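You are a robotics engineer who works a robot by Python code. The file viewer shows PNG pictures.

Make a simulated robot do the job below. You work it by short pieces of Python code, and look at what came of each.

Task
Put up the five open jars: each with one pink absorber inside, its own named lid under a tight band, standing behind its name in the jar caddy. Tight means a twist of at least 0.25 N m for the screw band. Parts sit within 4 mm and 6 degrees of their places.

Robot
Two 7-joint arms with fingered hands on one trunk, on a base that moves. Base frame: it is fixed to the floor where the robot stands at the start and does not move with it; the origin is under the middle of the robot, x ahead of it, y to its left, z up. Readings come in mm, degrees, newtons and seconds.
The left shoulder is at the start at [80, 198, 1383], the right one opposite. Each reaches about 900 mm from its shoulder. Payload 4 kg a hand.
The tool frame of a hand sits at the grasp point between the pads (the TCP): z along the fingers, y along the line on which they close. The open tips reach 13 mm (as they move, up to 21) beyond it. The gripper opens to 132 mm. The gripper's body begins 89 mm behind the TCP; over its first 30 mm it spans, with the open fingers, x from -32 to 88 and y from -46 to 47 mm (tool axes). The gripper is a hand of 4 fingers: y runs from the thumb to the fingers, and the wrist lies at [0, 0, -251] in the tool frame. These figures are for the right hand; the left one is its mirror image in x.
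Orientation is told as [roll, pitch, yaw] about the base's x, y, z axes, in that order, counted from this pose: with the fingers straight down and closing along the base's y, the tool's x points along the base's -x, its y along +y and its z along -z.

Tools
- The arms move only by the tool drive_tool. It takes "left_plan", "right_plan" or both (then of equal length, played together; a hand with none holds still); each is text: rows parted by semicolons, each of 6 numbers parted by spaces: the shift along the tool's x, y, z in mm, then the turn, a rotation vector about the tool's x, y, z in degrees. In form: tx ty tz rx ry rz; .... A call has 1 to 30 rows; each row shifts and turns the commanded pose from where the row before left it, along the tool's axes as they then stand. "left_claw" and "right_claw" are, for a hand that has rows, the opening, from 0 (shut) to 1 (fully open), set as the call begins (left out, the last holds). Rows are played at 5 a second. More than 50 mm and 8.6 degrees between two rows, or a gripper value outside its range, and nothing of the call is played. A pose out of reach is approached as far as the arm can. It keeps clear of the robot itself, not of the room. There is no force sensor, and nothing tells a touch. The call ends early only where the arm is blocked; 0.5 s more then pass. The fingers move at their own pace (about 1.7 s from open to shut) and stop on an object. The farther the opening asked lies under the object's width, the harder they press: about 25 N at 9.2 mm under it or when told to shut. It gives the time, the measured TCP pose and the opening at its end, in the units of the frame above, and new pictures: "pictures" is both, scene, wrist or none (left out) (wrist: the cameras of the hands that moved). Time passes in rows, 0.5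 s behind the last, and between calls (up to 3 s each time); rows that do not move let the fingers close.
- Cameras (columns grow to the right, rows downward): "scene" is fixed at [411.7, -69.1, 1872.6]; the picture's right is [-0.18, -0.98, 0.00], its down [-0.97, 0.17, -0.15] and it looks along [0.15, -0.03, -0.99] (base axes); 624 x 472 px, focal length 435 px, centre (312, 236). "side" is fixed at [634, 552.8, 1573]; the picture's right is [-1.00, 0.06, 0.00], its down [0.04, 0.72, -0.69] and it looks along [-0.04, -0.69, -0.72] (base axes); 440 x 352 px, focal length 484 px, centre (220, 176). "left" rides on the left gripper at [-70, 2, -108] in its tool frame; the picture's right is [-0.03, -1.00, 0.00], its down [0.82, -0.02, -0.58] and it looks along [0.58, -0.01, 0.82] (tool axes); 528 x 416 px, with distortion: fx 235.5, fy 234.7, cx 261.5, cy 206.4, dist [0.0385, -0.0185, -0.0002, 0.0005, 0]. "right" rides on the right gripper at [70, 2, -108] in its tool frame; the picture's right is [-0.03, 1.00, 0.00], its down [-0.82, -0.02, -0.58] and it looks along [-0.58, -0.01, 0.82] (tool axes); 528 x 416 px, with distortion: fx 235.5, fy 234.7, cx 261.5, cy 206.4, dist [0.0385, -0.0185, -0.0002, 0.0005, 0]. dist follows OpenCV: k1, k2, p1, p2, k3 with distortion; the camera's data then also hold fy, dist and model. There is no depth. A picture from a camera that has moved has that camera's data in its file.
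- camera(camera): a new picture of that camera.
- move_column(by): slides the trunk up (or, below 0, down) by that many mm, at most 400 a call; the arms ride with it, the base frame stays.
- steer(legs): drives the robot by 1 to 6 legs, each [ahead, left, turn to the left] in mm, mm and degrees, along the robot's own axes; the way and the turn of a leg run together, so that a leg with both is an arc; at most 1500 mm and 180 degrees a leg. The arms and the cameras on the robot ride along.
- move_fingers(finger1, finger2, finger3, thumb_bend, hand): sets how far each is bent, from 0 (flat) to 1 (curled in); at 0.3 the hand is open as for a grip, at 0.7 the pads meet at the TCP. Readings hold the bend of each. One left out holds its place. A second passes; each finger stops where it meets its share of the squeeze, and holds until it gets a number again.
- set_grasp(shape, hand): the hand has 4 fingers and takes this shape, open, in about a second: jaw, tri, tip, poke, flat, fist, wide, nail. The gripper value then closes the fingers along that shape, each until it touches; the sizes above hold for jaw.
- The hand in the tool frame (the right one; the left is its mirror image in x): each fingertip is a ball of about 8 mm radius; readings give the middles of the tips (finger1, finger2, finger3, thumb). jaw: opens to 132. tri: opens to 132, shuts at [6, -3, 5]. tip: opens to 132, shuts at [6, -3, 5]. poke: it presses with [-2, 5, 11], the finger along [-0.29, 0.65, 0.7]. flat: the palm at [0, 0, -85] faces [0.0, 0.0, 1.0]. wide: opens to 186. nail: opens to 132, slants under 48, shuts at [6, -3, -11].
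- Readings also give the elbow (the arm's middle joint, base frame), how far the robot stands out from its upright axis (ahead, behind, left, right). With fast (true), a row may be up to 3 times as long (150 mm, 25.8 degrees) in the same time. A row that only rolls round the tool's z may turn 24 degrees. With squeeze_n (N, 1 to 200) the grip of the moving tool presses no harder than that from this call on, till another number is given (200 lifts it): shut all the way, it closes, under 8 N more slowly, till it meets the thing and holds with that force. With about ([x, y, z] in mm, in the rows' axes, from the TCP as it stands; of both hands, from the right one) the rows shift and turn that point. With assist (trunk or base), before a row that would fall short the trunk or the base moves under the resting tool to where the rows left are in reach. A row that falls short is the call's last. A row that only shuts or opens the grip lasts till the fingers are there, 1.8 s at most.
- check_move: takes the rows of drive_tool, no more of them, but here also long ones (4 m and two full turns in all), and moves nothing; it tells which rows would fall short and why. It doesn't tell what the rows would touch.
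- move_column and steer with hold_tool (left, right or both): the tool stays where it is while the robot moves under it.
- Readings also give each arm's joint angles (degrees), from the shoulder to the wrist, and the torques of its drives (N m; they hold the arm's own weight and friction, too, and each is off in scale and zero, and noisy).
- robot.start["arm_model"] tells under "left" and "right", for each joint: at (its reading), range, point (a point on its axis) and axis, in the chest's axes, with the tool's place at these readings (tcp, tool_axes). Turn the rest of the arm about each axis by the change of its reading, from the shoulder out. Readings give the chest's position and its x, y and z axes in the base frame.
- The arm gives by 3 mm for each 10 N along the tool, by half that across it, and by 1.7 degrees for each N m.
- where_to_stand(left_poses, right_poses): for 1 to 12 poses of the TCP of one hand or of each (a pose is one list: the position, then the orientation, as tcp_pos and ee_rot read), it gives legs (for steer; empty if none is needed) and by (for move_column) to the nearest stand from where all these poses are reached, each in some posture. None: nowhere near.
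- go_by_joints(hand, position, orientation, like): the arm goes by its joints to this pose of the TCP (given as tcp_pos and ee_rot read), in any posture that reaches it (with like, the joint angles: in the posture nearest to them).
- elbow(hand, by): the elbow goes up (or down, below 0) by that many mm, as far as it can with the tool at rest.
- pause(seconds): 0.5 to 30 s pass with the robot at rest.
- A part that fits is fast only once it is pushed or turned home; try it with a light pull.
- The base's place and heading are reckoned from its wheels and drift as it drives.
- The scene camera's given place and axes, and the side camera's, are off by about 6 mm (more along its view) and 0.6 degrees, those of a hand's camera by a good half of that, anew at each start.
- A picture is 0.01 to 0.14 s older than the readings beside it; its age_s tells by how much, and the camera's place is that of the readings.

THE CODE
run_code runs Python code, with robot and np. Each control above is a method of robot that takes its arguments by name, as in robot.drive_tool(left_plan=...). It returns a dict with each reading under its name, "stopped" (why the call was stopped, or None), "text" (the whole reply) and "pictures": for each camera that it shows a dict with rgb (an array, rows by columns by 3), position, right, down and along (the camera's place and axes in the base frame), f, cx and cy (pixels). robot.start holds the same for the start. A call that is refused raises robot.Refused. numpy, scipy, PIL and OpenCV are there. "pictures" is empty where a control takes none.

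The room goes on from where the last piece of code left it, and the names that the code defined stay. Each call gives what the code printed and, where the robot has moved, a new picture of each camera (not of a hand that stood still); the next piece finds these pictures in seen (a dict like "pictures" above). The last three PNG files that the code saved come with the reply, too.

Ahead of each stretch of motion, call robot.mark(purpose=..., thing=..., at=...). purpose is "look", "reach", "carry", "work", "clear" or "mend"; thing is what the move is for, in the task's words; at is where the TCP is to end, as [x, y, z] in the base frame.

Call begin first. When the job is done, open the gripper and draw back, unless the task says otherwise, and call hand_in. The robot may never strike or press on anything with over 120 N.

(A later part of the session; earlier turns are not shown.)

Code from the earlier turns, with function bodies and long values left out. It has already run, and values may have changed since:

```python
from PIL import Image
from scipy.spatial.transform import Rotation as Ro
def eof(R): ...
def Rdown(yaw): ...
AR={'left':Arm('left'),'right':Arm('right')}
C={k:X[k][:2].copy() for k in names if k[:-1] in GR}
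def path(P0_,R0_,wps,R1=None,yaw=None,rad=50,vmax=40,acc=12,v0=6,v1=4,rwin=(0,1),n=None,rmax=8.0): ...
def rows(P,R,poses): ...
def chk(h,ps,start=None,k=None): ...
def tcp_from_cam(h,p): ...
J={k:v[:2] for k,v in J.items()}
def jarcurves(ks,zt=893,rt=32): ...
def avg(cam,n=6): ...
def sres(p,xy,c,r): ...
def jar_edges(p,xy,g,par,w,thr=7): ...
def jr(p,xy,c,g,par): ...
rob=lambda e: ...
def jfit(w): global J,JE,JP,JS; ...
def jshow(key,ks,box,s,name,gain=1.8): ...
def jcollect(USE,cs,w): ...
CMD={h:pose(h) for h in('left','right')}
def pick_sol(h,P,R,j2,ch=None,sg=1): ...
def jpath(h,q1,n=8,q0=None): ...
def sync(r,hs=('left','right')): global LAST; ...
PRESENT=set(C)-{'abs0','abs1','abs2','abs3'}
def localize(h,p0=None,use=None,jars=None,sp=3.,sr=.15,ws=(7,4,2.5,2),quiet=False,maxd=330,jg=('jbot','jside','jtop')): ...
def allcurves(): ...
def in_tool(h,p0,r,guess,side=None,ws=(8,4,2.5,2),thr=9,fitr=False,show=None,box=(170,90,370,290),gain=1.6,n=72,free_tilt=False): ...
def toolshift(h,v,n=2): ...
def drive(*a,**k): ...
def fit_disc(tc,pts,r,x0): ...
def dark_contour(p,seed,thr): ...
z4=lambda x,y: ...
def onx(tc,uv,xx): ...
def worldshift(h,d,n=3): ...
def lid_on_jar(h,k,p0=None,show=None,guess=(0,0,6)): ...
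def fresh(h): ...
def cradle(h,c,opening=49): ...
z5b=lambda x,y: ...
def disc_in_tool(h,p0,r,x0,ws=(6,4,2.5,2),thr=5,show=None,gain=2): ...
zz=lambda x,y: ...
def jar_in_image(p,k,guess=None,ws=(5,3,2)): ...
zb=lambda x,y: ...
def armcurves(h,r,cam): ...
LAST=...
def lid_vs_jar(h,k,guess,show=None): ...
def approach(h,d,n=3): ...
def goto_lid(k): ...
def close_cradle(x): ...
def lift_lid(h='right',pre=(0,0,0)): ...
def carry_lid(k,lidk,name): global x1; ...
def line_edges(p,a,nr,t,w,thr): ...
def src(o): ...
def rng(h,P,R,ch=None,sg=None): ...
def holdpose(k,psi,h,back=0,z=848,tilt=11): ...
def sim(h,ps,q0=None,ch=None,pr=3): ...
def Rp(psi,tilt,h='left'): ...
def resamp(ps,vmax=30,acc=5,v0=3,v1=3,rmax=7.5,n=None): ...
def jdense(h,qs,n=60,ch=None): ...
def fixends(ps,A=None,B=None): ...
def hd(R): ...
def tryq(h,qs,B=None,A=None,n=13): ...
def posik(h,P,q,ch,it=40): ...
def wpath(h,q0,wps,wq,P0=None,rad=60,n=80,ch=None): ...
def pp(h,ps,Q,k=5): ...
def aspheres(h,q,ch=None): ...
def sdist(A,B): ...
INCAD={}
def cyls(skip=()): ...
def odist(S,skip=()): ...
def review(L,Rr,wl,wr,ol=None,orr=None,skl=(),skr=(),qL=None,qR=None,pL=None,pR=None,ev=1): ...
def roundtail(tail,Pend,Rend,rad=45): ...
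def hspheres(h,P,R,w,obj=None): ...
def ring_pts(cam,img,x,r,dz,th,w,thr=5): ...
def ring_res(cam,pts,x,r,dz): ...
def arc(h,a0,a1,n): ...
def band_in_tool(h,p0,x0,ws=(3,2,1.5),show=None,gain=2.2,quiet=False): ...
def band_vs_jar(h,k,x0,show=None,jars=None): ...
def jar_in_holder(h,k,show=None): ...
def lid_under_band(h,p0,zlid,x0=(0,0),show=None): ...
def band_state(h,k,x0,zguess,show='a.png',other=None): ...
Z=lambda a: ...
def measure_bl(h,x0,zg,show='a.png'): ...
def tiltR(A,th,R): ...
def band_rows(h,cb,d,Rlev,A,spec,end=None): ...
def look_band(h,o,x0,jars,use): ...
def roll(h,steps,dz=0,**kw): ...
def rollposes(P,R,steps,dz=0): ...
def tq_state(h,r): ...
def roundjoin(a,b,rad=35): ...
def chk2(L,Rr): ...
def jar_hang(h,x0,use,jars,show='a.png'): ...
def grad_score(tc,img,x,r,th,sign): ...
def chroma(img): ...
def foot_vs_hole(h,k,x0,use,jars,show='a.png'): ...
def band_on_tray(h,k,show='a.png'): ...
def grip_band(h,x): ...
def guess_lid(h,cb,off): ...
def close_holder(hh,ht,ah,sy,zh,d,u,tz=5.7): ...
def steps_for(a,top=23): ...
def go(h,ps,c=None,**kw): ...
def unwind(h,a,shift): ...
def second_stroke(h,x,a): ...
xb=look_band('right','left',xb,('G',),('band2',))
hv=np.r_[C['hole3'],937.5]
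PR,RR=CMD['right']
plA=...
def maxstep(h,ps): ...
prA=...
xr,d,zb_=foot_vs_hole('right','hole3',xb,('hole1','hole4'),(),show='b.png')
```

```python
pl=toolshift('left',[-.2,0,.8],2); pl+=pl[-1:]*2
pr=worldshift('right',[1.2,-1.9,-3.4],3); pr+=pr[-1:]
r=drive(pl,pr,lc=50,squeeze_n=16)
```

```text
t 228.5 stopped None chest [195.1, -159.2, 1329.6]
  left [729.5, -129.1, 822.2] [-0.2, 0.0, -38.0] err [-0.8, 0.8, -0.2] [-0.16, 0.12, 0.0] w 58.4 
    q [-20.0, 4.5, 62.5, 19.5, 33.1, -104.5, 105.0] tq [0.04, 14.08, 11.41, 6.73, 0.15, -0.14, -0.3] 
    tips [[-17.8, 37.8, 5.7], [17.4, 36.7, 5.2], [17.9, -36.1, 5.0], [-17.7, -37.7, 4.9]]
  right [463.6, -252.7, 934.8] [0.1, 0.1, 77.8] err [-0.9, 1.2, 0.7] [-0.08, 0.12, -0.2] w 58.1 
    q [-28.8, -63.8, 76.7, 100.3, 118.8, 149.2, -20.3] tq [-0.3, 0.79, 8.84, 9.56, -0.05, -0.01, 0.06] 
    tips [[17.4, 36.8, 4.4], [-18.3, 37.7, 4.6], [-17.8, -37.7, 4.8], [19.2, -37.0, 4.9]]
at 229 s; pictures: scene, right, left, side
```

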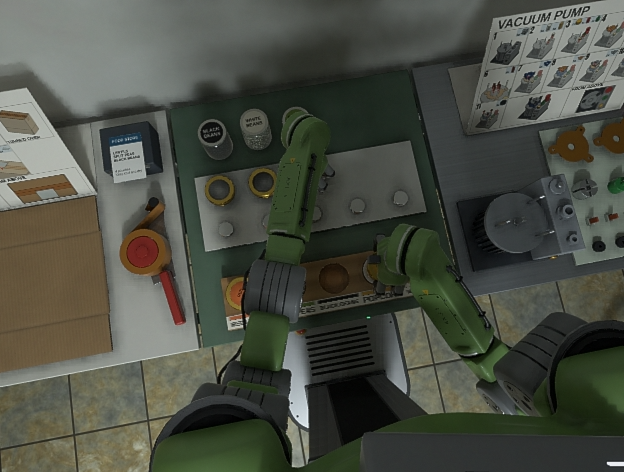

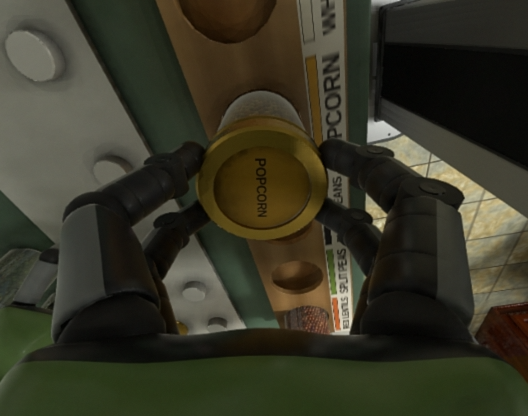

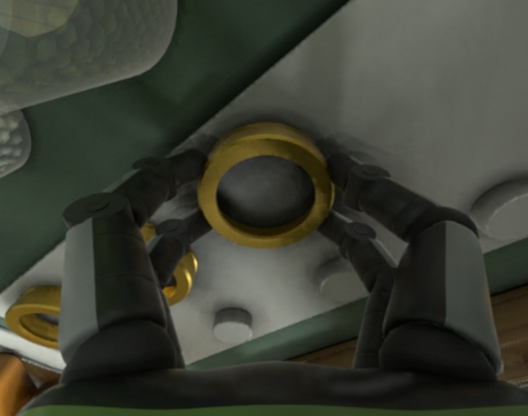

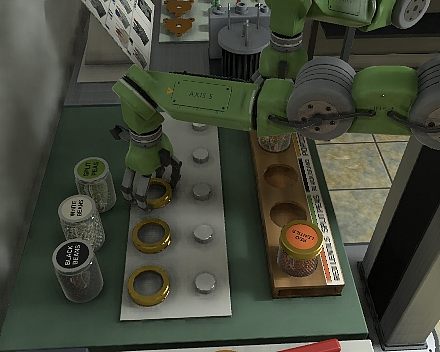

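```python
xr,d,zb_=foot_vs_hole('right','hole3',xr,('hole1','hole4'),(),show='b.png')
xl=band_in_tool('left',fresh('left'),[0,0,-2,0,0])
```

```text
right band [-0.77  0.06 -2.    0.22  0.01] res 0.101 [28, 26, 15]
right true tcp [ 463.6 -253.6  934.8] rot [2.10e-01 4.00e-02 7.77e+01] true-read [-1.33 -1.15 -0.68 -0.01  0.    0.  ] true-cmd [-0.9  0.3  0.7] sd [0.6  0.45 0.74]
    [('hole1', '', 26, 23), ('hole4', '', 8, 8)]
 foot in tool [-1.4 -0.5 95. ] score 57 foot-hole [ 0.8 -0.4] bottom z 837.8 top-hole [ 0.5 -0.9]
left band [ 0.01  0.56 -2.88 -0.34 -0.41] res 0.083 [30, 26, 14]
at 229 s; pictures: b.png
```

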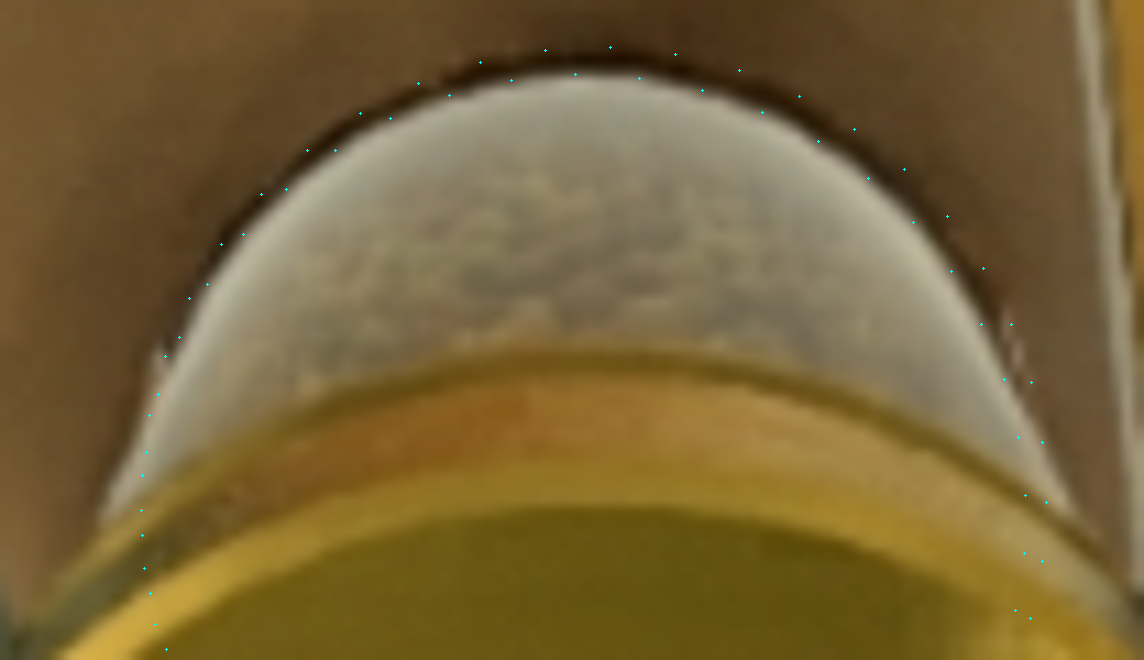

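```python
def set_in_hole(h,dd,zb):
    P,R=CMD[h]; dd=np.r_[dd,0]; e0=LAST[h+'_tcp_pos'][2]-P[2]; z1=zb-830.5
    r=go(h,[(P+dd*a+[0,0,-z1*f],R) for a,f in((.8,.12),(1,.45),(1,1))])
    if r[h+'_tcp_pos'][2]-CMD[h][0][2]-e0<1.5:
        P,R=CMD[h]; r=go(h,[(P+[0,0,-z],R) for z in(5,11,16.5,20.5,23.2)])
    return r
r=set_in_hole('right',[-.5,.3],zb_)
```

```text
t 229.6 stopped None chest [195.1, -159.2, 1329.6]
  right [462.2, -252.4, 927.0] [0.3, 0.0, 77.8] err [-1.8, 1.2, 0.2] [0.06, 0.29, -0.2] w 58.1 
    q [-29.0, -62.5, 74.3, 100.8, 119.9, 147.9, -19.1] tq [0.59, 1.05, 9.05, 9.02, -0.03, 0.07, 0.0] 
    tips [[17.4, 36.8, 4.4], [-18.3, 37.7, 4.6], [-17.8, -37.7, 4.8], [19.2, -37.0, 4.9]]
t 231.1 stopped None chest [194.8, -159.1, 1329.6]
  right [463.2, -251.9, 905.8] [0.3, 0.0, 77.8] err [-0.8, 1.7, 2.2] [0.06, 0.29, -0.2] w 58.2 
    q [-29.0, -58.9, 68.2, 101.3, 123.2, 143.8, -15.9] tq [0.0, 0.4, 7.96, 7.79, -0.08, 0.09, 0.04] 
    tips [[17.4, 36.8, 4.4], [-18.3, 37.7, 4.6], [-17.8, -37.7, 4.8], [19.2, -37.0, 4.9]]
at 231 s; pictures: scene, right, side
```

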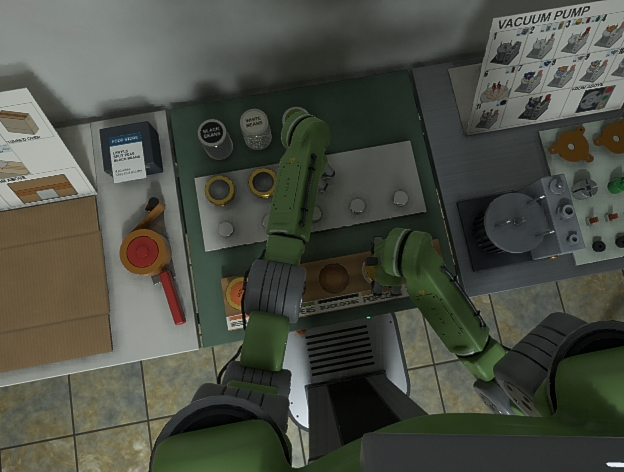

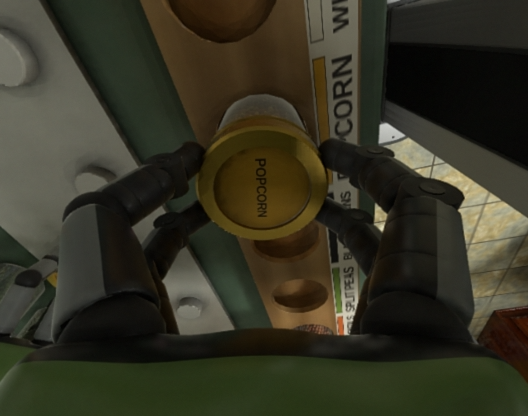

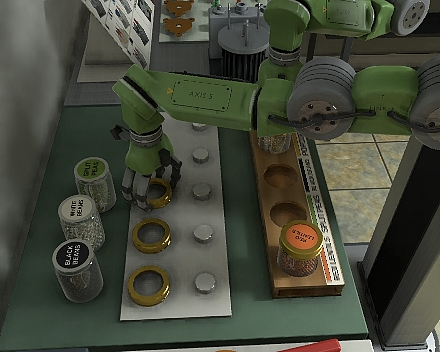

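```python
INCAD['Y']=C['hole3'].copy(); PRESENT.discard('hole3'); PRESENT.discard('band2')
PR,RR=CMD['right']; qn=np.array(LAST['right_joint angles'])
psi=35; Ph,Rh=holdpose('G',psi,'right',z=847,tilt=11); Pb=Ph-Rh[:,2]*125+[0,0,8]
qpre=pick_sol('right',Pb,Rh,-42,sg=-1); print(qpre.round())
seg1=[(PR+[0,0,42*t],RR) for t in np.linspace(0,1,10)]; q1_=sim('right',seg1,pr=0)[-1]; print(q1_.round())
ps,Q=wpath('right',q1_,[[590,-300,955],[735,-385,955],[770,-300,920],Pb],[[130,136,-24],[146,72,-32],[140,14,-34],qpre[4:]],P0=seg1[-1][0],rad=[70,70,50])
pp('right',ps,Q,5)
```

```text
[ -3. -42.  67.  45. 112. -37. -11.]
[-28. -66.  79. 100. 117. 151. -22.]
code122:27: RuntimeWarning: invalid value encountered in arcsin
  def hd(R): z=R[:,2]; return round(np.degrees(np.arctan2(z[1],z[0]))),round(np.degrees(np.arcsin(-z[2])))
Traceback (most recent call last):
  File "code203", line 7, in <module>
    pp('right',ps,Q,5)
    ~~^^^^^^^^^^^^^^^^
  File "code124", line 25, in pp
    (P,R),q=ps[i],Q[i]; pts=fk(h,q,True)[2]+ch; print(i,P.round(),hd(R),'cam',(R[:,0]*(-1 if h=='left' else 1)).round(2),q.round(),'elb',pts[3].round(),'wr',pts[5].round())
                                                                  ~~^^^
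  File "code122", line 27, in hd
    def hd(R): z=R[:,2]; return round(np.degrees(np.arctan2(z[1],z[0]))),round(np.degrees(np.arcsin(-z[2])))
                                                                         ~~~~~^^^^^^^^^^^^^^^^^^^^^^^^^^^^^^
ValueError: cannot convert float NaN to integer
at 231 s; pictures: none, as the robot has not moved
```

```python
def hd(R): z=R[:,2]; return round(np.degrees(np.arctan2(z[1],z[0]))),round(np.degrees(np.arcsin(np.clip(-z[2],-1,1))))
pp('right',ps,Q,5)
```

```text
0 [ 464. -254.  946.] (50, 90) cam [-0.21 -0.98 -0.  ] [-28. -66.  79. 100. 117. 151. -22.] elb [ 206. -393. 1106.] wr [ 464. -254. 1197.]
5 [ 493. -264.  948.] (50, 86) cam [-0.3  -0.95 -0.06] [-21. -60.  75. 102. 120. 150. -22.] elb [ 212. -380. 1093.] wr [ 482. -277. 1198.]
10 [ 521. -275.  950.] (38, 84) cam [-0.33 -0.94 -0.09] [-16. -56.  75.  99. 123. 147. -23.] elb [ 224. -371. 1088.] wr [ 500. -292. 1200.]
15 [ 550. -286.  952.] (25, 81) cam [-0.31 -0.94 -0.11] [-13. -53.  74.  97. 126. 142. -23.] elb [ 236. -365. 1085.] wr [ 514. -302. 1200.]
20 [ 578. -298.  953.] (15, 78) cam [-0.29 -0.95 -0.11] [-10. -49.  73.  95. 130. 137. -24.] elb [ 248. -361. 1082.] wr [ 528. -312. 1199.]
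25 [ 606. -311.  954.] (7, 74) cam [-0.23 -0.97 -0.1 ] [ -8. -47.  73.  93. 133. 130. -25.] elb [ 256. -359. 1079.] wr [ 538. -320. 1196.]
30 [ 633. -325.  955.] (0, 69) cam [-0.13 -0.99 -0.05] [ -7. -46.  72.  92. 137. 120. -26.] elb [ 257. -358. 1078.] wr [ 542. -326. 1189.]
35 [ 659. -341.  955.] (-5, 62) cam [-0.03 -1.    0.04] [ -6. -47.  71.  92. 141. 107. -28.] elb [ 252. -359. 1077.] wr [ 541. -330. 1177.]
40 [ 686. -356.  955.] (-9, 54) cam [ 0.07 -0.98  0.16] [ -5. -48.  70.  91. 144.  92. -30.] elb [ 245. -359. 1075.] wr [ 539. -333. 1158.]
45 [ 715. -365.  952.] (-11, 45) cam [ 0.15 -0.94  0.32] [ -5. -48.  68.  88. 146.  77. -32.] elb [ 242. -359. 1071.] wr [ 542. -332. 1131.]
50 [ 742. -358.  944.] (-10, 37) cam [ 0.23 -0.83  0.5 ] [ -7. -46.  65.  83. 146.  60. -33.] elb [ 241. -361. 1066.] wr [ 544. -321. 1094.]
55 [ 756. -333.  933.] (-6, 27) cam [ 0.29 -0.64  0.71] [-10. -47.  62.  79. 144.  40. -33.] elb [ 231. -364. 1062.] wr [ 533. -310. 1047.]
60 [ 762. -305.  922.] (1, 18) cam [ 0.29 -0.42  0.86] [-11. -46.  58.  74. 141.  20. -34.] elb [ 226. -366. 1057.] wr [ 523. -309. 1000.]
65 [ 761. -277.  911.] (8, 12) cam [ 0.24 -0.23  0.94] [-10. -44.  56.  68. 137.   3. -33.] elb [ 228. -365. 1052.] wr [ 518. -312.  963.]
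70 [ 755. -249.  900.] (17, 8) cam [ 0.17 -0.09  0.98] [ -8. -41.  53.  63. 130. -12. -28.] elb [ 234. -362. 1047.] wr [ 517. -321.  935.]
75 [ 747. -221.  889.] (26, 7) cam [0.13 0.02 0.99] [ -5. -39.  52.  59. 120. -26. -19.] elb [ 244. -359. 1043.] wr [ 523. -333.  919.]
79 [ 740. -199.  880.] (35, 8) cam [0.1  0.11 0.99] [ -3. -36.  51.  57. 112. -37. -11.] elb [ 255. -358. 1042.] wr [ 536. -341.  917.]
at 231 s; pictures: none, as the robot has not moved
```

```python
biasR=np.array([0,1.0,.5]); Pt=Ph-biasR
ps2=fixends(ps,A=(seg1[-1][0],RR),B=(Pb-biasR,Rh)); dR=roundtail(roundjoin(seg1,ps2,rad=20),Pt,Rh)
prB=[CMD['right']]+resamp(dR,vmax=36,acc=6,v0=4,v1=2,rmax=8.0); print(len(prB),maxstep('right',prB))
def band_carry(h,k,xb,A,yaw,lidoff,bias,z=8.2):
    cb=xb[:3]+Ro.from_rotvec(np.radians([xb[3],xb[4],0])).apply([0,0,17.5]); u=np.array([np.cos(np.radians(A)),np.sin(np.radians(A)),0]); Rlev=Rdown(yaw); Rt_=tiltR(A,7,Rlev)
    hov=np.r_[J[k]+lidoff,897.7+z]+u*1.4-Rt_@cb-bias; Pn=CMD[h][0]; dy=(yaw-eof(CMD[h][1])[2]+180)%360-180
    ps=path(*CMD[h],[Pn+[0,0,80],np.r_[Pn[:2]+(hov[:2]-Pn[:2])*.22,935],np.r_[hov[:2],935],hov],yaw=dy,R1=Rt_,rwin=(.3,.95),vmax=26,acc=6,rad=[20,24,14],v0=4,v1=2)
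    return ps,cb,u,Rlev,hov
A=125; plB,cb,u,Rlev,hov=band_carry('left','G',xl,A,22,[0,0],np.array([0,1.0,.5])); print(len(plB),maxstep('left',plB))
review(plB,prB,60,88,ol='band',skl=('table','tray'),skr=('G',)); chk2(plB,prB)
```

```text
32 (np.float64(36.0), np.float64(8.0))
14 (np.float64(22.8), np.float64(7.64))
0 L [730, -130, 829] [-20, 5, 63, 19, 33, -105, 105] ('band1', 23) | R [464, -254, 904] [-28, -59, 67, 102, 124, 143, -16] ('cY', 9) | LR 110
1 L [730, -130, 841] [-20, 4, 65, 20, 34, -107, 106] ('G', 25) | R [464, -254, 911] [-28, -60, 69, 102, 123, 145, -17] ('cY', 9) | LR 111
2 L [730, -130, 858] [-20, 2, 69, 20, 36, -109, 107] ('G', 26) | R [464, -254, 924] [-28, -62, 73, 101, 121, 147, -19] ('cY', 12) | LR 112
3 L [730, -130, 881] [-20, 1, 73, 20, 38, -113, 109] ('G', 29) | R [469, -256, 941] [-26, -63, 76, 102, 120, 149, -20] ('cY', 22) | LR 118
4 L [733, -130, 900] [-19, 0, 76, 19, 39, -115, 115] ('G', 34) | R [491, -264, 948] [-21, -61, 77, 101, 121, 149, -22] ('cY', 24) | LR 128
5 L [741, -129, 916] [-19, 2, 78, 17, 40, -115, 123] ('G', 33) | R [520, -275, 950] [-16, -57, 76, 98, 123, 147, -23] ('cY', 24) | LR 137
6 L [753, -129, 928] [-18, 6, 77, 15, 41, -116, 130] ('G', 27) | R [554, -287, 952] [-12, -52, 74, 96, 126, 143, -24] ('cY', 26) | LR 133
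7 L [770, -128, 934] [-17, 10, 74, 12, 40, -114, 136] ('G', 21) | R [586, -302, 954] [-9, -47, 72, 95, 129, 138, -26] ('cY', 48) | LR 135
8 L [787, -128, 935] [-17, 16, 70, 10, 40, -112, 142] ('G', 18) | R [617, -317, 954] [-7, -43, 69, 95, 132, 131, -29] ('cY', 73) | LR 139
9 L [805, -127, 935] [-16, 21, 65, 8, 39, -110, 147] ('G', 17) | R [640, -330, 955] [-6, -41, 65, 96, 135, 123, -31] ('cY', 88) | LR 147
10 L [823, -126, 935] [-15, 27, 60, 6, 38, -107, 153] ('G', 16) | R [660, -341, 955] [-6, -39, 62, 97, 137, 114, -33] ('cY', 104) | LR 157
11 L [838, -125, 933] [-14, 32, 54, 5, 37, -104, 157] ('G', 13) | R [678, -352, 955] [-5, -38, 59, 98, 140, 105, -35] ('tray', 105) | LR 166
12 L [843, -125, 925] [-14, 34, 51, 5, 36, -102, 158] ('G', 5) | R [696, -361, 954] [-5, -37, 55, 99, 141, 96, -36] ('tray', 101) | LR 165
13 L [843, -125, 920] [-14, 34, 50, 5, 36, -101, 157] ('G', 0) | R [714, -366, 952] [-5, -36, 52, 99, 143, 87, -37] ('tray', 96) | LR 157
14 L [843, -125, 920] [-14, 34, 50, 5, 36, -101, 157] ('G', 0) | R [731, -365, 948] [-6, -35, 49, 98, 144, 79, -38] ('tray', 90) | LR 145
15 L [843, -125, 920] [-14, 34, 50, 5, 36, -101, 157] ('G', 0) | R [743, -358, 944] [-7, -34, 46, 97, 144, 70, -40] ('tray', 84) | LR 131
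16 L [843, -125, 920] [-14, 34, 50, 5, 36, -101, 157] ('G', 0) | R [750, -348, 939] [-9, -34, 43, 96, 145, 62, -41] ('tray', 79) | LR 118
17 L [843, -125, 920] [-14, 34, 50, 5, 36, -101, 157] ('G', 0) | R [755, -337, 934] [-10, -34, 41, 96, 146, 53, -43] ('tray', 76) | LR 107
18 L [843, -125, 920] [-14, 34, 50, 5, 36, -101, 157] ('G', 0) | R [758, -325, 930] [-10, -33, 38, 95, 147, 45, -45] ('tray', 72) | LR 99
19 L [843, -125, 920] [-14, 34, 50, 5, 36, -101, 157] ('G', 0) | R [761, -313, 925] [-11, -33, 36, 94, 149, 36, -48] ('cY', 62) | LR 93
20 L [843, -125, 920] [-14, 34, 50, 5, 36, -101, 157] ('G', 0) | R [762, -300, 919] [-11, -33, 34, 92, 153, 27, -53] ('cY', 47) | LR 83
21 L [843, -125, 920] [-14, 34, 50, 5, 36, -101, 157] ('G', 0) | R [762, -285, 913] [-10, -33, 33, 89, 161, 18, -62] ('cY', 32) | LR 77
22 L [843, -125, 920] [-14, 34, 50, 5, 36, -101, 157] ('G', 0) | R [760, -268, 907] [-10, -52, 77, 48, 162, -5, -57] ('cY', 25) | LR 76
23 L [843, -125, 920] [-14, 34, 50, 5, 36, -101, 157] ('G', 0) | R [755, -251, 900] [-8, -54, 86, 33, 153, -18, -48] ('cY', 17) | LR 76
24 L [843, -125, 920] [-14, 34, 50, 5, 36, -101, 157] ('G', 0) | R [749, -228, 890] [-7, -51, 87, 26, 144, -27, -41] ('cY', 15) | LR 74
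25 L [843, -125, 920] [-14, 34, 50, 5, 36, -101, 157] ('G', 0) | R [754, -200, 879] [-7, -44, 86, 18, 136, -33, -35] ('cY', 14) | LR 68
26 L [843, -125, 920] [-14, 34, 50, 5, 36, -101, 157] ('G', 0) | R [773, -177, 869] [-7, -34, 81, 12, 131, -38, -32] ('cY', 20) | LR 50
27 L [843, -125, 920] [-14, 34, 50, 5, 36, -101, 157] ('G', 0) | R [796, -161, 862] [-10, -25, 74, 10, 133, -35, -34] ('cY', 18) | LR 36
28 L [843, -125, 920] [-14, 34, 50, 5, 36, -101, 157] ('G', 0) | R [814, -148, 856] [-11, -18, 68, 10, 135, -34, -36] ('cY', 17) | LR 27
29 L [843, -125, 920] [-14, 34, 50, 5, 36, -101, 157] ('G', 0) | R [828, -139, 851] [-12, -12, 63, 9, 137, -33, -38] ('cY', 19) | LR 27
30 L [843, -125, 920] [-14, 34, 50, 5, 36, -101, 157] ('G', 0) | R [837, -133, 849] [-13, -9, 59, 9, 138, -33, -39] ('tray', 18) | LR 28
31 L [843, -125, 920] [-14, 34, 50, 5, 36, -101, 157] ('G', 0) | R [841, -130, 847] [-13, -7, 57, 9, 138, -33, -39] ('tray', 18) | LR 29
32 2 ['every row is in reach']
at 231 s; pictures: scene, side
```

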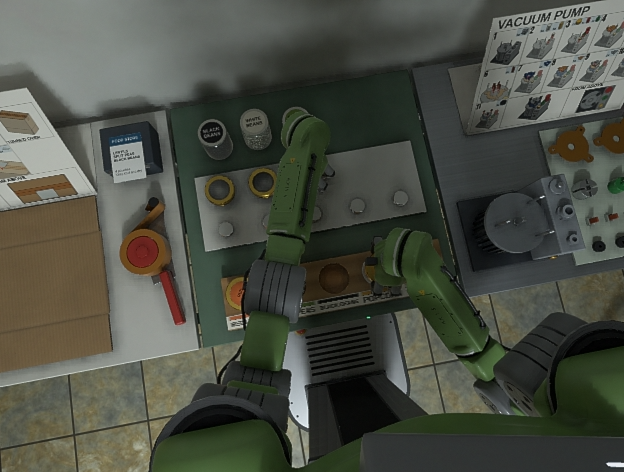

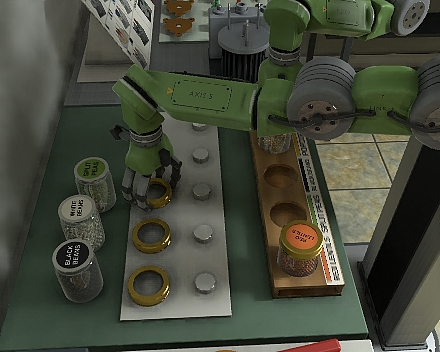

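```python
ch=np.array(LAST['chest position'])
def fore_clear(h,P,R,extra={}):
    Q=AR[h].sols(P,R,ch,step=2); Q=Q[(Q[:,5]<0)&(np.abs(Q[:,4])<=164)&(Q[:,3]>=15)]; Q=Q[Q[:,3].argsort()]; o=[]
    for q in Q[np.linspace(0,len(Q)-1,5).astype(int)]:
        o.append((int(q[1]),int(q[2]),int(q[3]),odist(np.r_[aspheres(h,q),hspheres(h,P,R,88)[-4:]],skip=('G','W','K','tray','table'))))
    return int(Q[0,0]),o
for psi in(35,42,48):
    for back in(0,50,100):
        print(psi,back,fore_clear('right',*holdpose('G',psi,'right',back,z=847+back*.07,tilt=11)))
```

```text
35 0 (-13, [(-7, 51, 18, ('cY', 14)), (-7, 47, 24, ('cY', 10)), (-5, 38, 36, ('cY', 0)), (-4, 31, 42, ('cY', -5)), (2, 13, 58, ('cY', -14))])
35 50 (-10, [(-23, 68, 18, ('cY', 13)), (-23, 59, 29, ('cY', 7)), (-19, 43, 47, ('cY', -1)), (-13, 28, 61, ('cY', -6)), (11, -23, 92, ('cY', -9))])
35 100 (-5, [(-38, 82, 16, ('cY', 20)), (-38, 74, 28, ('cY', 18)), (-34, 60, 44, ('cY', 15)), (-27, 41, 62, ('cY', 12)), (-13, 9, 86, ('cY', 6))])
42 0 (-9, [(-3, 47, 18, ('cY', 27)), (-3, 43, 23, ('cY', 22)), (-1, 33, 35, ('cY', 13)), (0, 27, 42, ('cY', 9)), (8, 6, 59, ('cY', 2))])
42 50 (-4, [(-18, 64, 16, ('cY', 35)), (-17, 57, 27, ('cY', 30)), (-15, 47, 39, ('cY', 23)), (-11, 34, 52, ('cY', 16)), (-3, 14, 68, ('cY', 9))])
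42 100 (0, [(-31, 76, 17, ('cY', 47)), (-31, 69, 28, ('cY', 42)), (-27, 54, 46, ('cY', 35)), (-22, 41, 58, ('cY', 32)), (-8, 9, 82, ('cY', 27))])
48 0 (-6, [(2, 42, 18, ('cY', 41)), (2, 38, 23, ('cY', 37)), (3, 33, 29, ('cY', 33)), (4, 28, 36, ('cY', 27)), (10, 10, 51, ('cY', 16))])
48 50 (-1, [(-12, 56, 19, ('cY', 47)), (-11, 52, 25, ('cY', 43)), (-9, 43, 37, ('cY', 36)), (-5, 29, 50, ('cY', 29)), (3, 6, 68, ('cY', 23))])
48 100 (5, [(-23, 69, 18, ('pump', 59)), (-23, 61, 30, ('pump', 58)), (-20, 51, 41, ('cY', 53)), (-16, 38, 54, ('cY', 47)), (-1, 5, 79, ('cY', 40))])
at 231 s; pictures: none, as the robot has not moved
```

```python
psi=48; Ph,Rh=holdpose('G',psi,'right',z=847,tilt=11); Pb=Ph-Rh[:,2]*100+[0,0,8]
qpre=pick_sol('right',Pb,Rh,-22,sg=-1); print(qpre.round())
ps,Q=wpath('right',q1_,[[600,-300,955],[770,-385,955],[810,-305,920],Pb],[[130,136,-24],[146,68,-32],[134,4,-30],qpre[4:]],P0=seg1[-1][0],rad=[70,70,50])
ps2=fixends(ps,A=(seg1[-1][0],RR),B=(Pb,Rh)); dR=roundjoin(seg1,ps2,rad=20)
prB=[CMD['right']]+resamp(dR,vmax=40,acc=7,v0=4,v1=6,rmax=8.2); print(len(prB),maxstep('right',prB))
A=135; plB,cb,u,Rlev,hov=band_carry('left','G',xl,A,26,[0,0],np.array([0,1.0,.5]),z=8.5)
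review(plB,prB,60,88,ol='band',skl=('table','tray'),ev=2); chk2(plB,prB)
```

```text
[  5. -22.  55.  39. 107. -60.   2.]
30 (np.float64(40.0), np.float64(8.19))
0 L [730, -130, 829] [-20, 5, 63, 19, 33, -105, 105] ('band1', 23) | R [464, -254, 904] [-28, -59, 67, 102, 124, 143, -16] ('cY', 9) | LR 110
2 L [730, -130, 860] [-20, 2, 69, 20, 36, -110, 107] ('G', 26) | R [464, -254, 926] [-28, -62, 73, 101, 120, 148, -19] ('cY', 13) | LR 112
4 L [733, -130, 902] [-20, 0, 77, 19, 39, -114, 117] ('G', 35) | R [499, -266, 948] [-20, -60, 76, 100, 122, 148, -22] ('cY', 24) | LR 127
6 L [754, -129, 929] [-18, 5, 77, 15, 40, -115, 132] ('G', 27) | R [570, -291, 953] [-11, -49, 73, 95, 127, 141, -24] ('cY', 35) | LR 125
8 L [787, -128, 935] [-17, 15, 71, 10, 39, -112, 144] ('G', 19) | R [640, -321, 955] [-7, -39, 67, 92, 133, 127, -29] ('cY', 88) | LR 128
10 L [821, -126, 935] [-15, 25, 61, 6, 37, -107, 156] ('G', 16) | R [687, -344, 955] [-5, -35, 60, 94, 139, 110, -33] ('tray', 108) | LR 142
12 L [842, -126, 925] [-15, 32, 53, 5, 35, -102, 162] ('G', 5) | R [728, -362, 954] [-5, -32, 54, 95, 143, 92, -36] ('tray', 99) | LR 151
14 L [843, -126, 920] [-15, 32, 52, 5, 35, -101, 162] ('G', 0) | R [766, -366, 949] [-6, -29, 47, 93, 145, 72, -37] ('tray', 89) | LR 132
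16 L [843, -126, 920] [-15, 32, 52, 5, 35, -101, 162] ('G', 0) | R [786, -351, 940] [-8, -28, 41, 91, 145, 54, -39] ('tray', 80) | LR 105
18 L [843, -126, 920] [-15, 32, 52, 5, 35, -101, 162] ('G', 0) | R [796, -332, 932] [-9, -27, 36, 89, 146, 37, -42] ('cY', 59) | LR 85
20 L [843, -126, 920] [-15, 32, 52, 5, 35, -101, 162] ('G', 0) | R [801, -310, 922] [-8, -26, 33, 84, 154, 18, -53] ('cY', 36) | LR 72
22 L [843, -126, 920] [-15, 32, 52, 5, 35, -101, 162] ('G', 0) | R [800, -282, 910] [-5, -43, 78, 35, 155, -15, -50] ('cY', 34) | LR 56
24 L [843, -126, 920] [-15, 32, 52, 5, 35, -101, 162] ('G', 0) | R [791, -249, 895] [0, -37, 80, 20, 138, -37, -34] ('cY', 41) | LR 55
26 L [843, -126, 920] [-15, 32, 52, 5, 35, -101, 162] ('G', 0) | R [782, -221, 883] [4, -30, 79, 11, 125, -53, -21] ('tray', 49) | LR 57
28 L [843, -126, 920] [-15, 32, 52, 5, 35, -101, 162] ('G', 0) | R [777, -206, 877] [5, -24, 78, 6, 118, -60, -14] ('tray', 42) | LR 61
29 L [843, -126, 920] [-15, 32, 52, 5, 35, -101, 162] ('G', 0) | R [776, -203, 875] [5, -23, 77, 5, 116, -62, -13] ('tray', 40) | LR 57
30 2 ['every row is in reach']
at 231 s; pictures: scene, side
```

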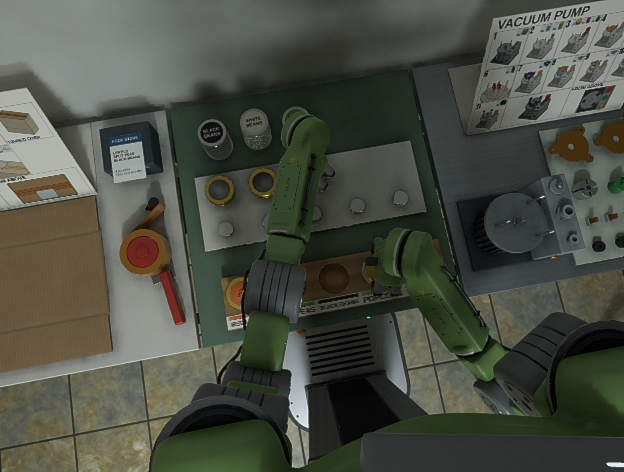

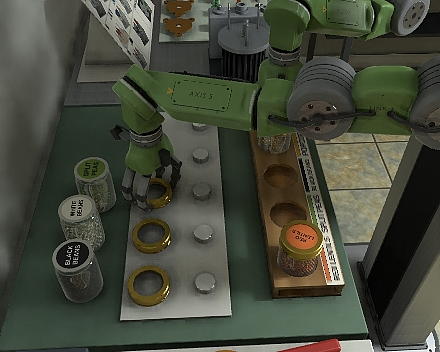

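```python
plB=[CMD['left']]*3+resamp([CMD['left']]+path(*CMD['left'],[CMD['left'][0]+[0,0,80],np.r_[CMD['left'][0][:2]+(hov[:2]-CMD['left'][0][:2])*.22,935],np.r_[hov[:2],935],hov],yaw=64,R1=tiltR(A,7,Rlev),rwin=(.3,.95),rad=[20,24,14],n=150,vmax=5,acc=50,v0=5,v1=5),vmax=12,acc=2,v0=3,v1=2,n=27)
print(len(plB),maxstep('left',plB))
review(plB,prB,60,88,ol='band',skl=('table','tray'),ev=3)
if chk2(plB,prB):
    robot.mark(purpose="carry",thing="screw band for the split peas jar",at=hov.tolist())
    r=drive(plB,prB,rc=88)
```

```text
30 (np.float64(9.6), np.float64(4.43))
0 L [730, -130, 822] [-20, 5, 62, 19, 33, -104, 105] ('band1', 21) | R [464, -254, 904] [-28, -59, 67, 102, 124, 143, -16] ('cY', 9) | LR 110
3 L [730, -130, 825] [-20, 5, 62, 19, 33, -105, 105] ('band1', 22) | R [473, -257, 943] [-26, -63, 76, 102, 120, 149, -20] ('cY', 22) | LR 116
6 L [730, -130, 842] [-20, 3, 66, 20, 34, -107, 106] ('G', 26) | R [570, -291, 953] [-11, -49, 73, 95, 127, 141, -24] ('cY', 35) | LR 131
9 L [730, -130, 869] [-20, 1, 71, 20, 37, -111, 108] ('G', 26) | R [665, -333, 955] [-6, -36, 64, 93, 136, 119, -31] ('cY', 107) | LR 125
12 L [732, -130, 898] [-20, 0, 76, 20, 39, -114, 115] ('G', 34) | R [728, -362, 954] [-5, -32, 54, 95, 143, 92, -36] ('tray', 99) | LR 123
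15 L [746, -129, 923] [-19, 3, 78, 16, 40, -115, 128] ('G', 30) | R [778, -360, 945] [-7, -28, 44, 92, 145, 63, -38] ('tray', 84) | LR 100
18 L [772, -128, 935] [-18, 10, 74, 12, 39, -114, 139] ('G', 21) | R [796, -332, 932] [-9, -27, 36, 89, 146, 37, -42] ('cY', 59) | LR 56
21 L [800, -127, 935] [-16, 19, 67, 9, 38, -110, 149] ('G', 18) | R [801, -297, 916] [-7, -37, 57, 61, 164, 2, -61] ('cY', 35) | LR 39
24 L [828, -126, 935] [-15, 28, 59, 6, 36, -105, 158] ('G', 16) | R [791, -249, 895] [0, -37, 80, 20, 138, -37, -34] ('cY', 41) | LR 45
27 L [842, -126, 926] [-15, 32, 53, 5, 35, -102, 162] ('G', 6) | R [779, -212, 879] [4, -27, 78, 8, 121, -57, -17] ('tray', 45) | LR 62
29 L [843, -126, 920] [-15, 32, 52, 6, 35, -101, 162] ('G', 0) | R [776, -203, 875] [5, -23, 77, 5, 116, -62, -13] ('tray', 40) | LR 57
30 2 ['every row is in reach']
t 239.3 stopped None chest [196.0, -158.4, 1333.3]
  left [842.2, -125.0, 921.0] [-6.6, -2.4, 26.1] err [-0.4, 0.6, 0.7] [0.08, -0.1, -0.03] w 58.2 
    q [-14.4, 29.6, 45.6, 20.0, 38.1, -107.9, 165.1] tq [-0.62, 18.69, 11.01, 6.89, 0.06, 0.01, -0.26] 
    tips [[-17.8, 37.8, 5.7], [17.4, 36.7, 5.2], [17.9, -36.1, 5.0], [-18.4, -37.2, 5.6]]
  right [775.9, -201.8, 874.7] [-1.1, 79.1, -133.0] err [0.2, 1.0, -0.3] [0.21, 0.09, 0.08] w 86.4 
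    q [4.9, -23.6, 68.9, 19.0, 112.6, -61.1, -7.5] tq [0.27, 5.21, 10.13, 7.34, 0.56, -0.14, 0.1] 
    tips [[18.1, 52.1, 4.8], [-17.5, 52.2, 5.0], [-17.8, -52.2, 4.2], [18.2, -51.7, 5.0]]
at 239 s; pictures: scene, right, left, side
```

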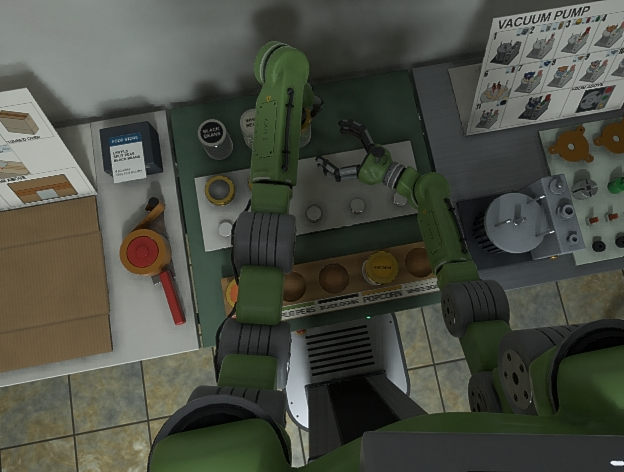

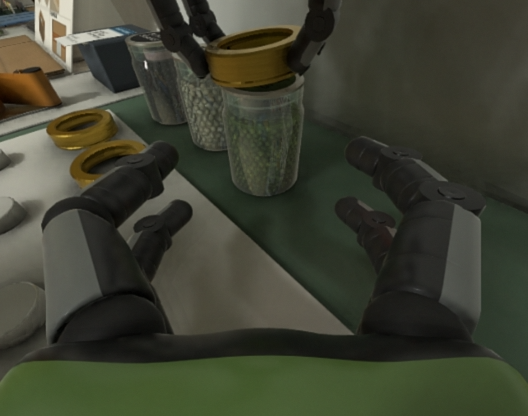

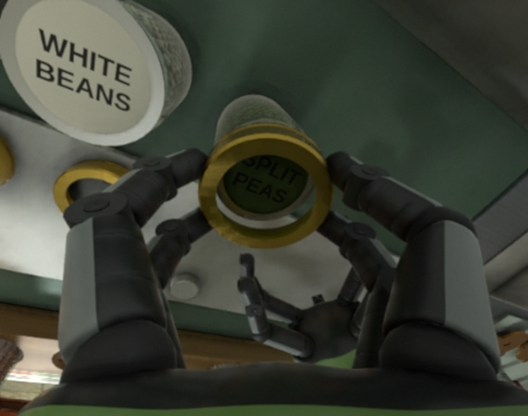

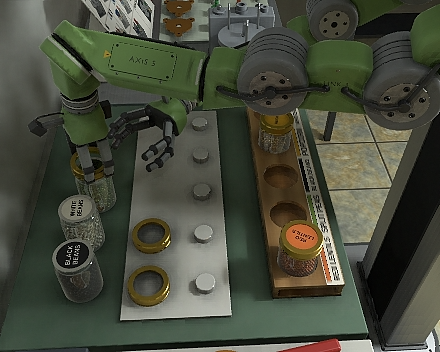

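```python
TRr,pR_,e=localize('right',fresh('right'),jg=('jbot','jside'),use=('band0','band1'))
xl,lb,cb,d=measure_bl('left',xl,guess_lid('left',cb,u*1.4+[0,0,8.5]))
p0=fresh('left'); T,p,e=localize('left',p0,jg=('jbot','jside'),use=('band1',)); cj=jar_in_image(p,'G'); print('lid-jar',((T+tcp_from_cam('left',p0)[1]@lb)-np.r_[cj,897.7]).round(1))
```

```text
right true tcp [ 773.  -203.   875.2] rot [  -1.96   79.1  -133.94] true-read [-2.73 -1.17  0.18  0.04  0.04 -0.01] true-cmd [-2.6 -0.2  0.2] sd [0.56 0.49 0.69]
    [('band1', '', 25, 16), ('G', 'jbot', 22, 22), ('G', 'jside', 18, 18), ('W', 'jbot', 13, 8), ('W', 'jside', 5, 5)]
left band [-0.44  0.52 -3.52 -0.44 -0.72] res 0.081 [28, 26, 16]
 lid [-0.21 -0.24 22.93 -6.74  2.39] res 0.05 40 free tilt diff [-0.4  1.3] | band bottom - lid (base) [-0.77  1.78  8.8 ] band lean [-5.5  4.3]
left true tcp [ 842.  -123.3  920.9] rot [-6.74 -2.4  25.9 ] true-read [-0.31  1.41  0.54  0.02  0.   -0.07] true-cmd [-0.6  2.3  0.6] sd [0.28 0.27 0.72]
    [('band1', '', 17, 12), ('G', 'jbot', 22, 22), ('G', 'jside', 23, 23), ('W', 'jbot', 22, 22), ('W', 'jside', 17, 17)]
 jar G [ 844.6 -126.2] was [ 844.6 -126.2] [('jbot', 22, np.float64(0.08)), ('jside', 23, np.float64(0.13))]
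lid-jar [-0.3  0.8  0.5]
at 239 s; pictures: a.png
```

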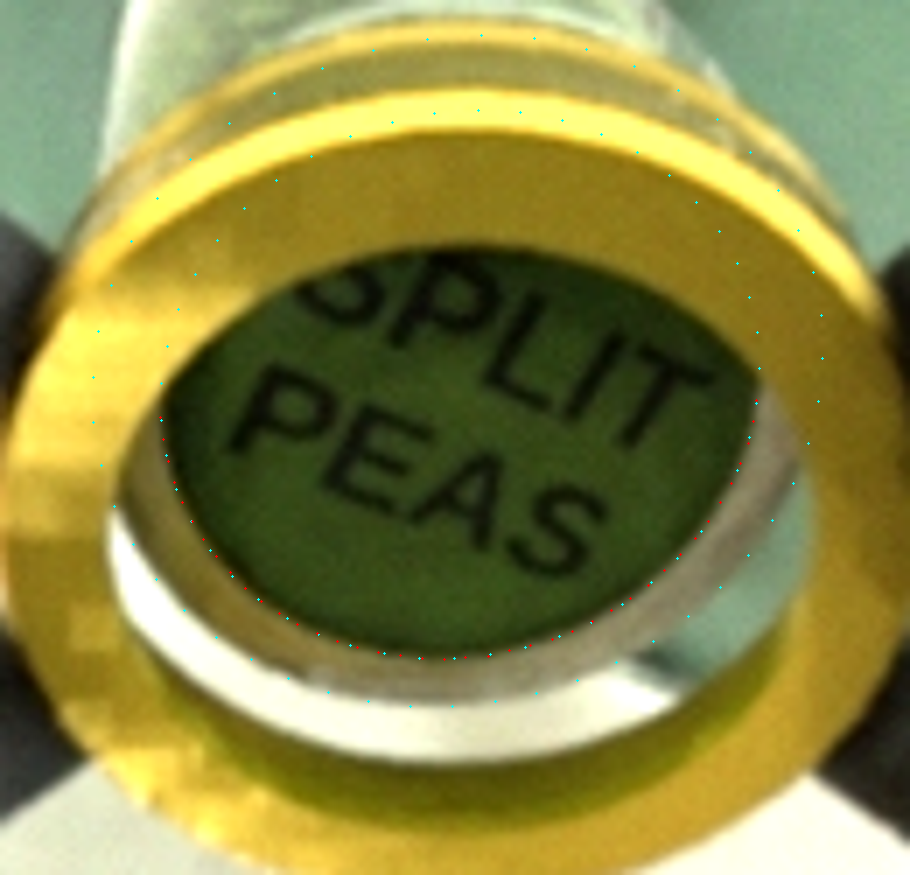

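```python
Pt=Ph-np.array([-1.5,0.3,.5])
pr=path(*CMD['right'],[Pt-Rh[:,2]*50+[0,0,1],Pt],R1=Rh,vmax=24,acc=6,v0=5,v1=2,rad=35)
review(None,pr,60,88,ol='band',skl=('G',),skr=('G',),ev=2)
if 'every row' in chk('right',pr):
    robot.mark(purpose="reach",thing="split peas jar (to hold it)",at=Ph.tolist())
    r=drive(None,pr)
```

```text
0 L [843, -126, 920] [-15, 31, 44, 19, 38, -108, 165] ('W', 19) | R [780, -198, 873] [4, -22, 68, 19, 113, -60, -8] ('tray', 38) | LR 52
2 L [843, -126, 920] [-15, 31, 44, 19, 38, -108, 165] ('W', 19) | R [799, -178, 864] [1, -15, 62, 16, 114, -57, -11] ('tray', 29) | LR 39
4 L [843, -126, 920] [-15, 31, 44, 19, 38, -108, 165] ('W', 19) | R [825, -150, 853] [-3, -5, 52, 14, 118, -53, -16] ('tray', 21) | LR 29
6 L [843, -126, 920] [-15, 31, 44, 19, 38, -108, 165] ('W', 19) | R [840, -133, 848] [-6, 2, 45, 13, 120, -51, -19] ('tray', 18) | LR 29
7 L [843, -126, 920] [-15, 31, 44, 19, 38, -108, 165] ('W', 19) | R [843, -130, 847] [-6, 3, 44, 12, 120, -50, -19] ('tray', 17) | LR 29
right 8 1 every row is in reach
t 241.6 stopped None chest [196.6, -157.3, 1321.5]
  right [842.3, -132.3, 848.3] [-1.1, 79.1, -133.0] err [-0.5, -2.2, 0.8] [0.21, 0.09, 0.08] w 86.4 
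    q [-6.0, 0.1, 47.6, 15.2, 117.0, -49.9, -15.2] tq [-0.02, 8.0, 10.19, 7.43, 0.43, -0.16, 0.08] 
    tips [[18.1, 52.1, 4.8], [-17.5, 52.2, 5.0], [-17.8, -52.2, 4.2], [18.2, -51.7, 5.0]]
at 242 s; pictures: scene, right, side
```

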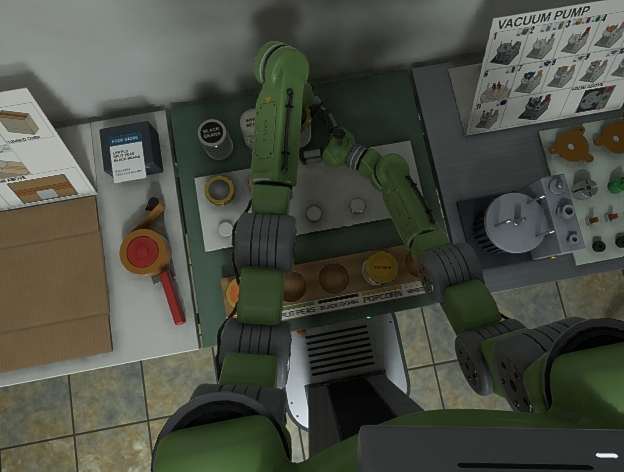

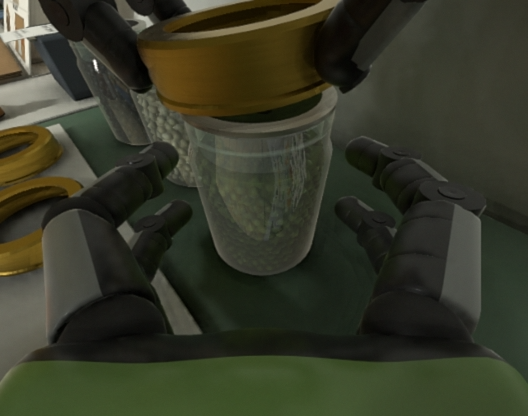

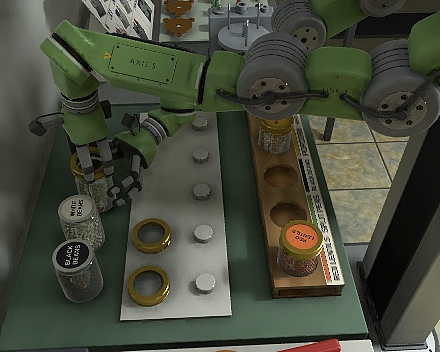

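```python
ah,sd_y,zh=jar_in_holder('right','G','b.png')
xl,lb,cb,d=measure_bl('left',xl,lb,show=None)
```

```text
right tcp [ 840.  -131.9  848. ] jar ahead 7.3 side(tool y) -0.4 true-cmd [-2.8 -1.8  0.6]
left band [-0.26  0.49 -3.37 -0.45  0.05] res 0.082 [29, 26, 15]
 lid [-0.06 -0.23 23.2  -6.75  2.4 ] res 0.05 40 free tilt diff [0.1 1. ] | band bottom - lid (base) [-1.02  1.65  8.9 ] band lean [-4.9  4.7]
at 242 s; pictures: b.png
```

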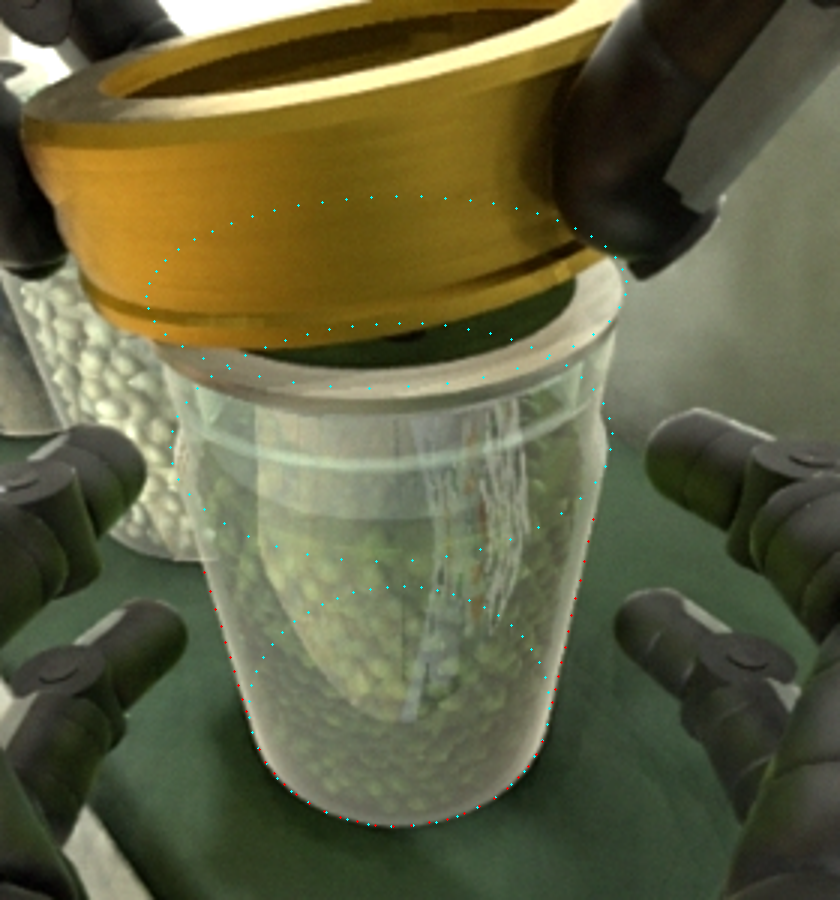

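```python
robot.mark(purpose="work",thing="split peas jar and its screw band",at=[*J['G'].tolist(),897.0])
r=close_holder('right','left',ah,sd_y,zh,d,u)
```

```text
t 243.1 stopped None chest [196.8, -157.4, 1321.5]
  left [841.9, -126.4, 917.2] [-6.6, -2.4, 26.1] err [-0.5, -0.3, 0.1] [0.08, -0.1, -0.03] w 57.6 
    q [-14.6, 29.4, 46.5, 20.5, 38.9, -109.7, 166.2] tq [-0.33, 18.03, 11.89, 7.11, 0.18, -0.07, -0.27] 
    tips [[-17.8, 37.8, 5.7], [17.4, 36.7, 5.2], [17.9, -36.1, 5.0], [-18.8, -35.9, 4.8]]
  right [844.1, -128.3, 846.9] [-1.5, 79.0, -133.4] err [-0.2, -0.4, 0.5] [0.19, 0.21, 0.07] w 63.2 
    q [-6.4, 1.1, 46.6, 15.1, 117.3, -49.5, -15.5] tq [-0.72, 7.82, 9.51, 7.06, 0.38, -0.54, 0.03] 
    tips [[17.6, 37.2, 5.2], [-18.7, 38.8, 4.9], [-17.7, -41.2, 4.6], [18.8, -40.7, 5.1]]
at 243 s; pictures: scene, right, left, side
```

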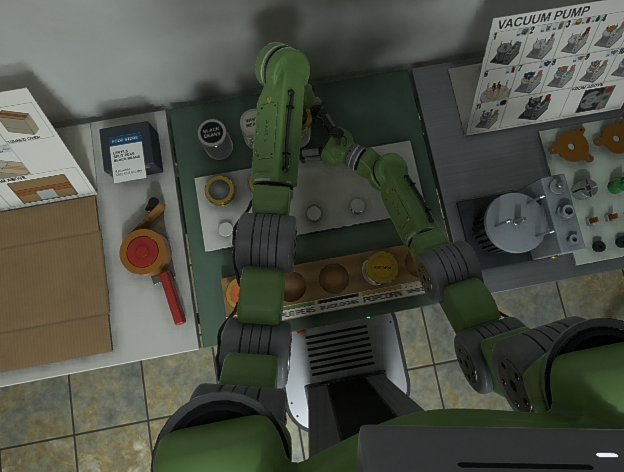

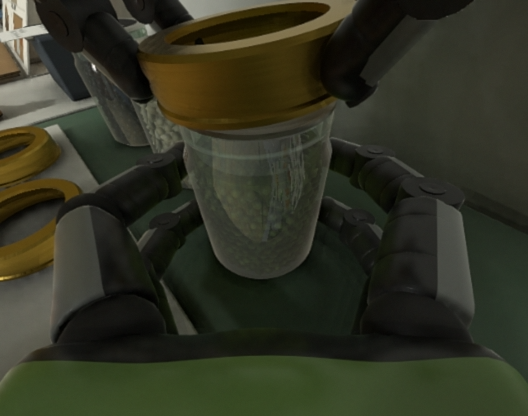

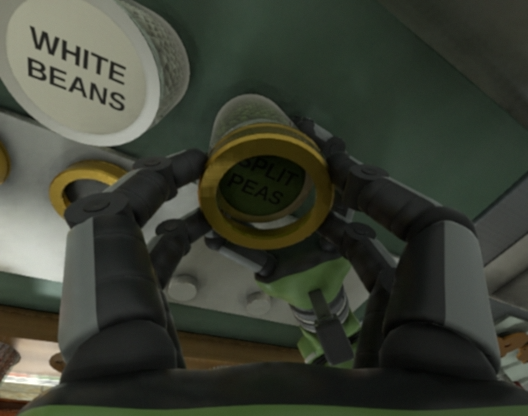

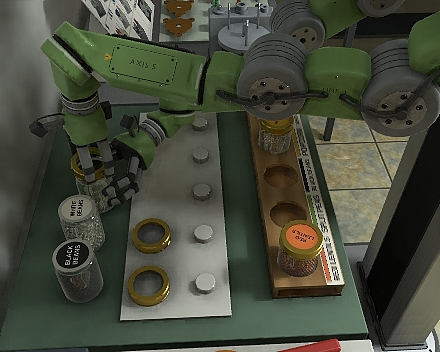

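```python
xl,lb,cb,d=measure_bl('left',xl,guess_lid('left',cb,u*1.4+[0,0,5.9]))
Image.fromarray(np.clip(fresh('right')['rgb']*2.2,0,255).astype(np.uint8)).resize((1056,832),Image.BICUBIC).save('b.png')
```

```text
left band [-0.02  0.51 -3.11 -0.39  0.51] res 0.111 [30, 26, 16]
 lid [-1.24  2.25 19.33 -6.84  2.44] res 0.04 38 free tilt diff [ 0.1 -0.8] | band bottom - lid (base) [-0.99 -1.61  5.04] band lean [-4.5  5. ]
at 243 s; pictures: a.png, b.png
```

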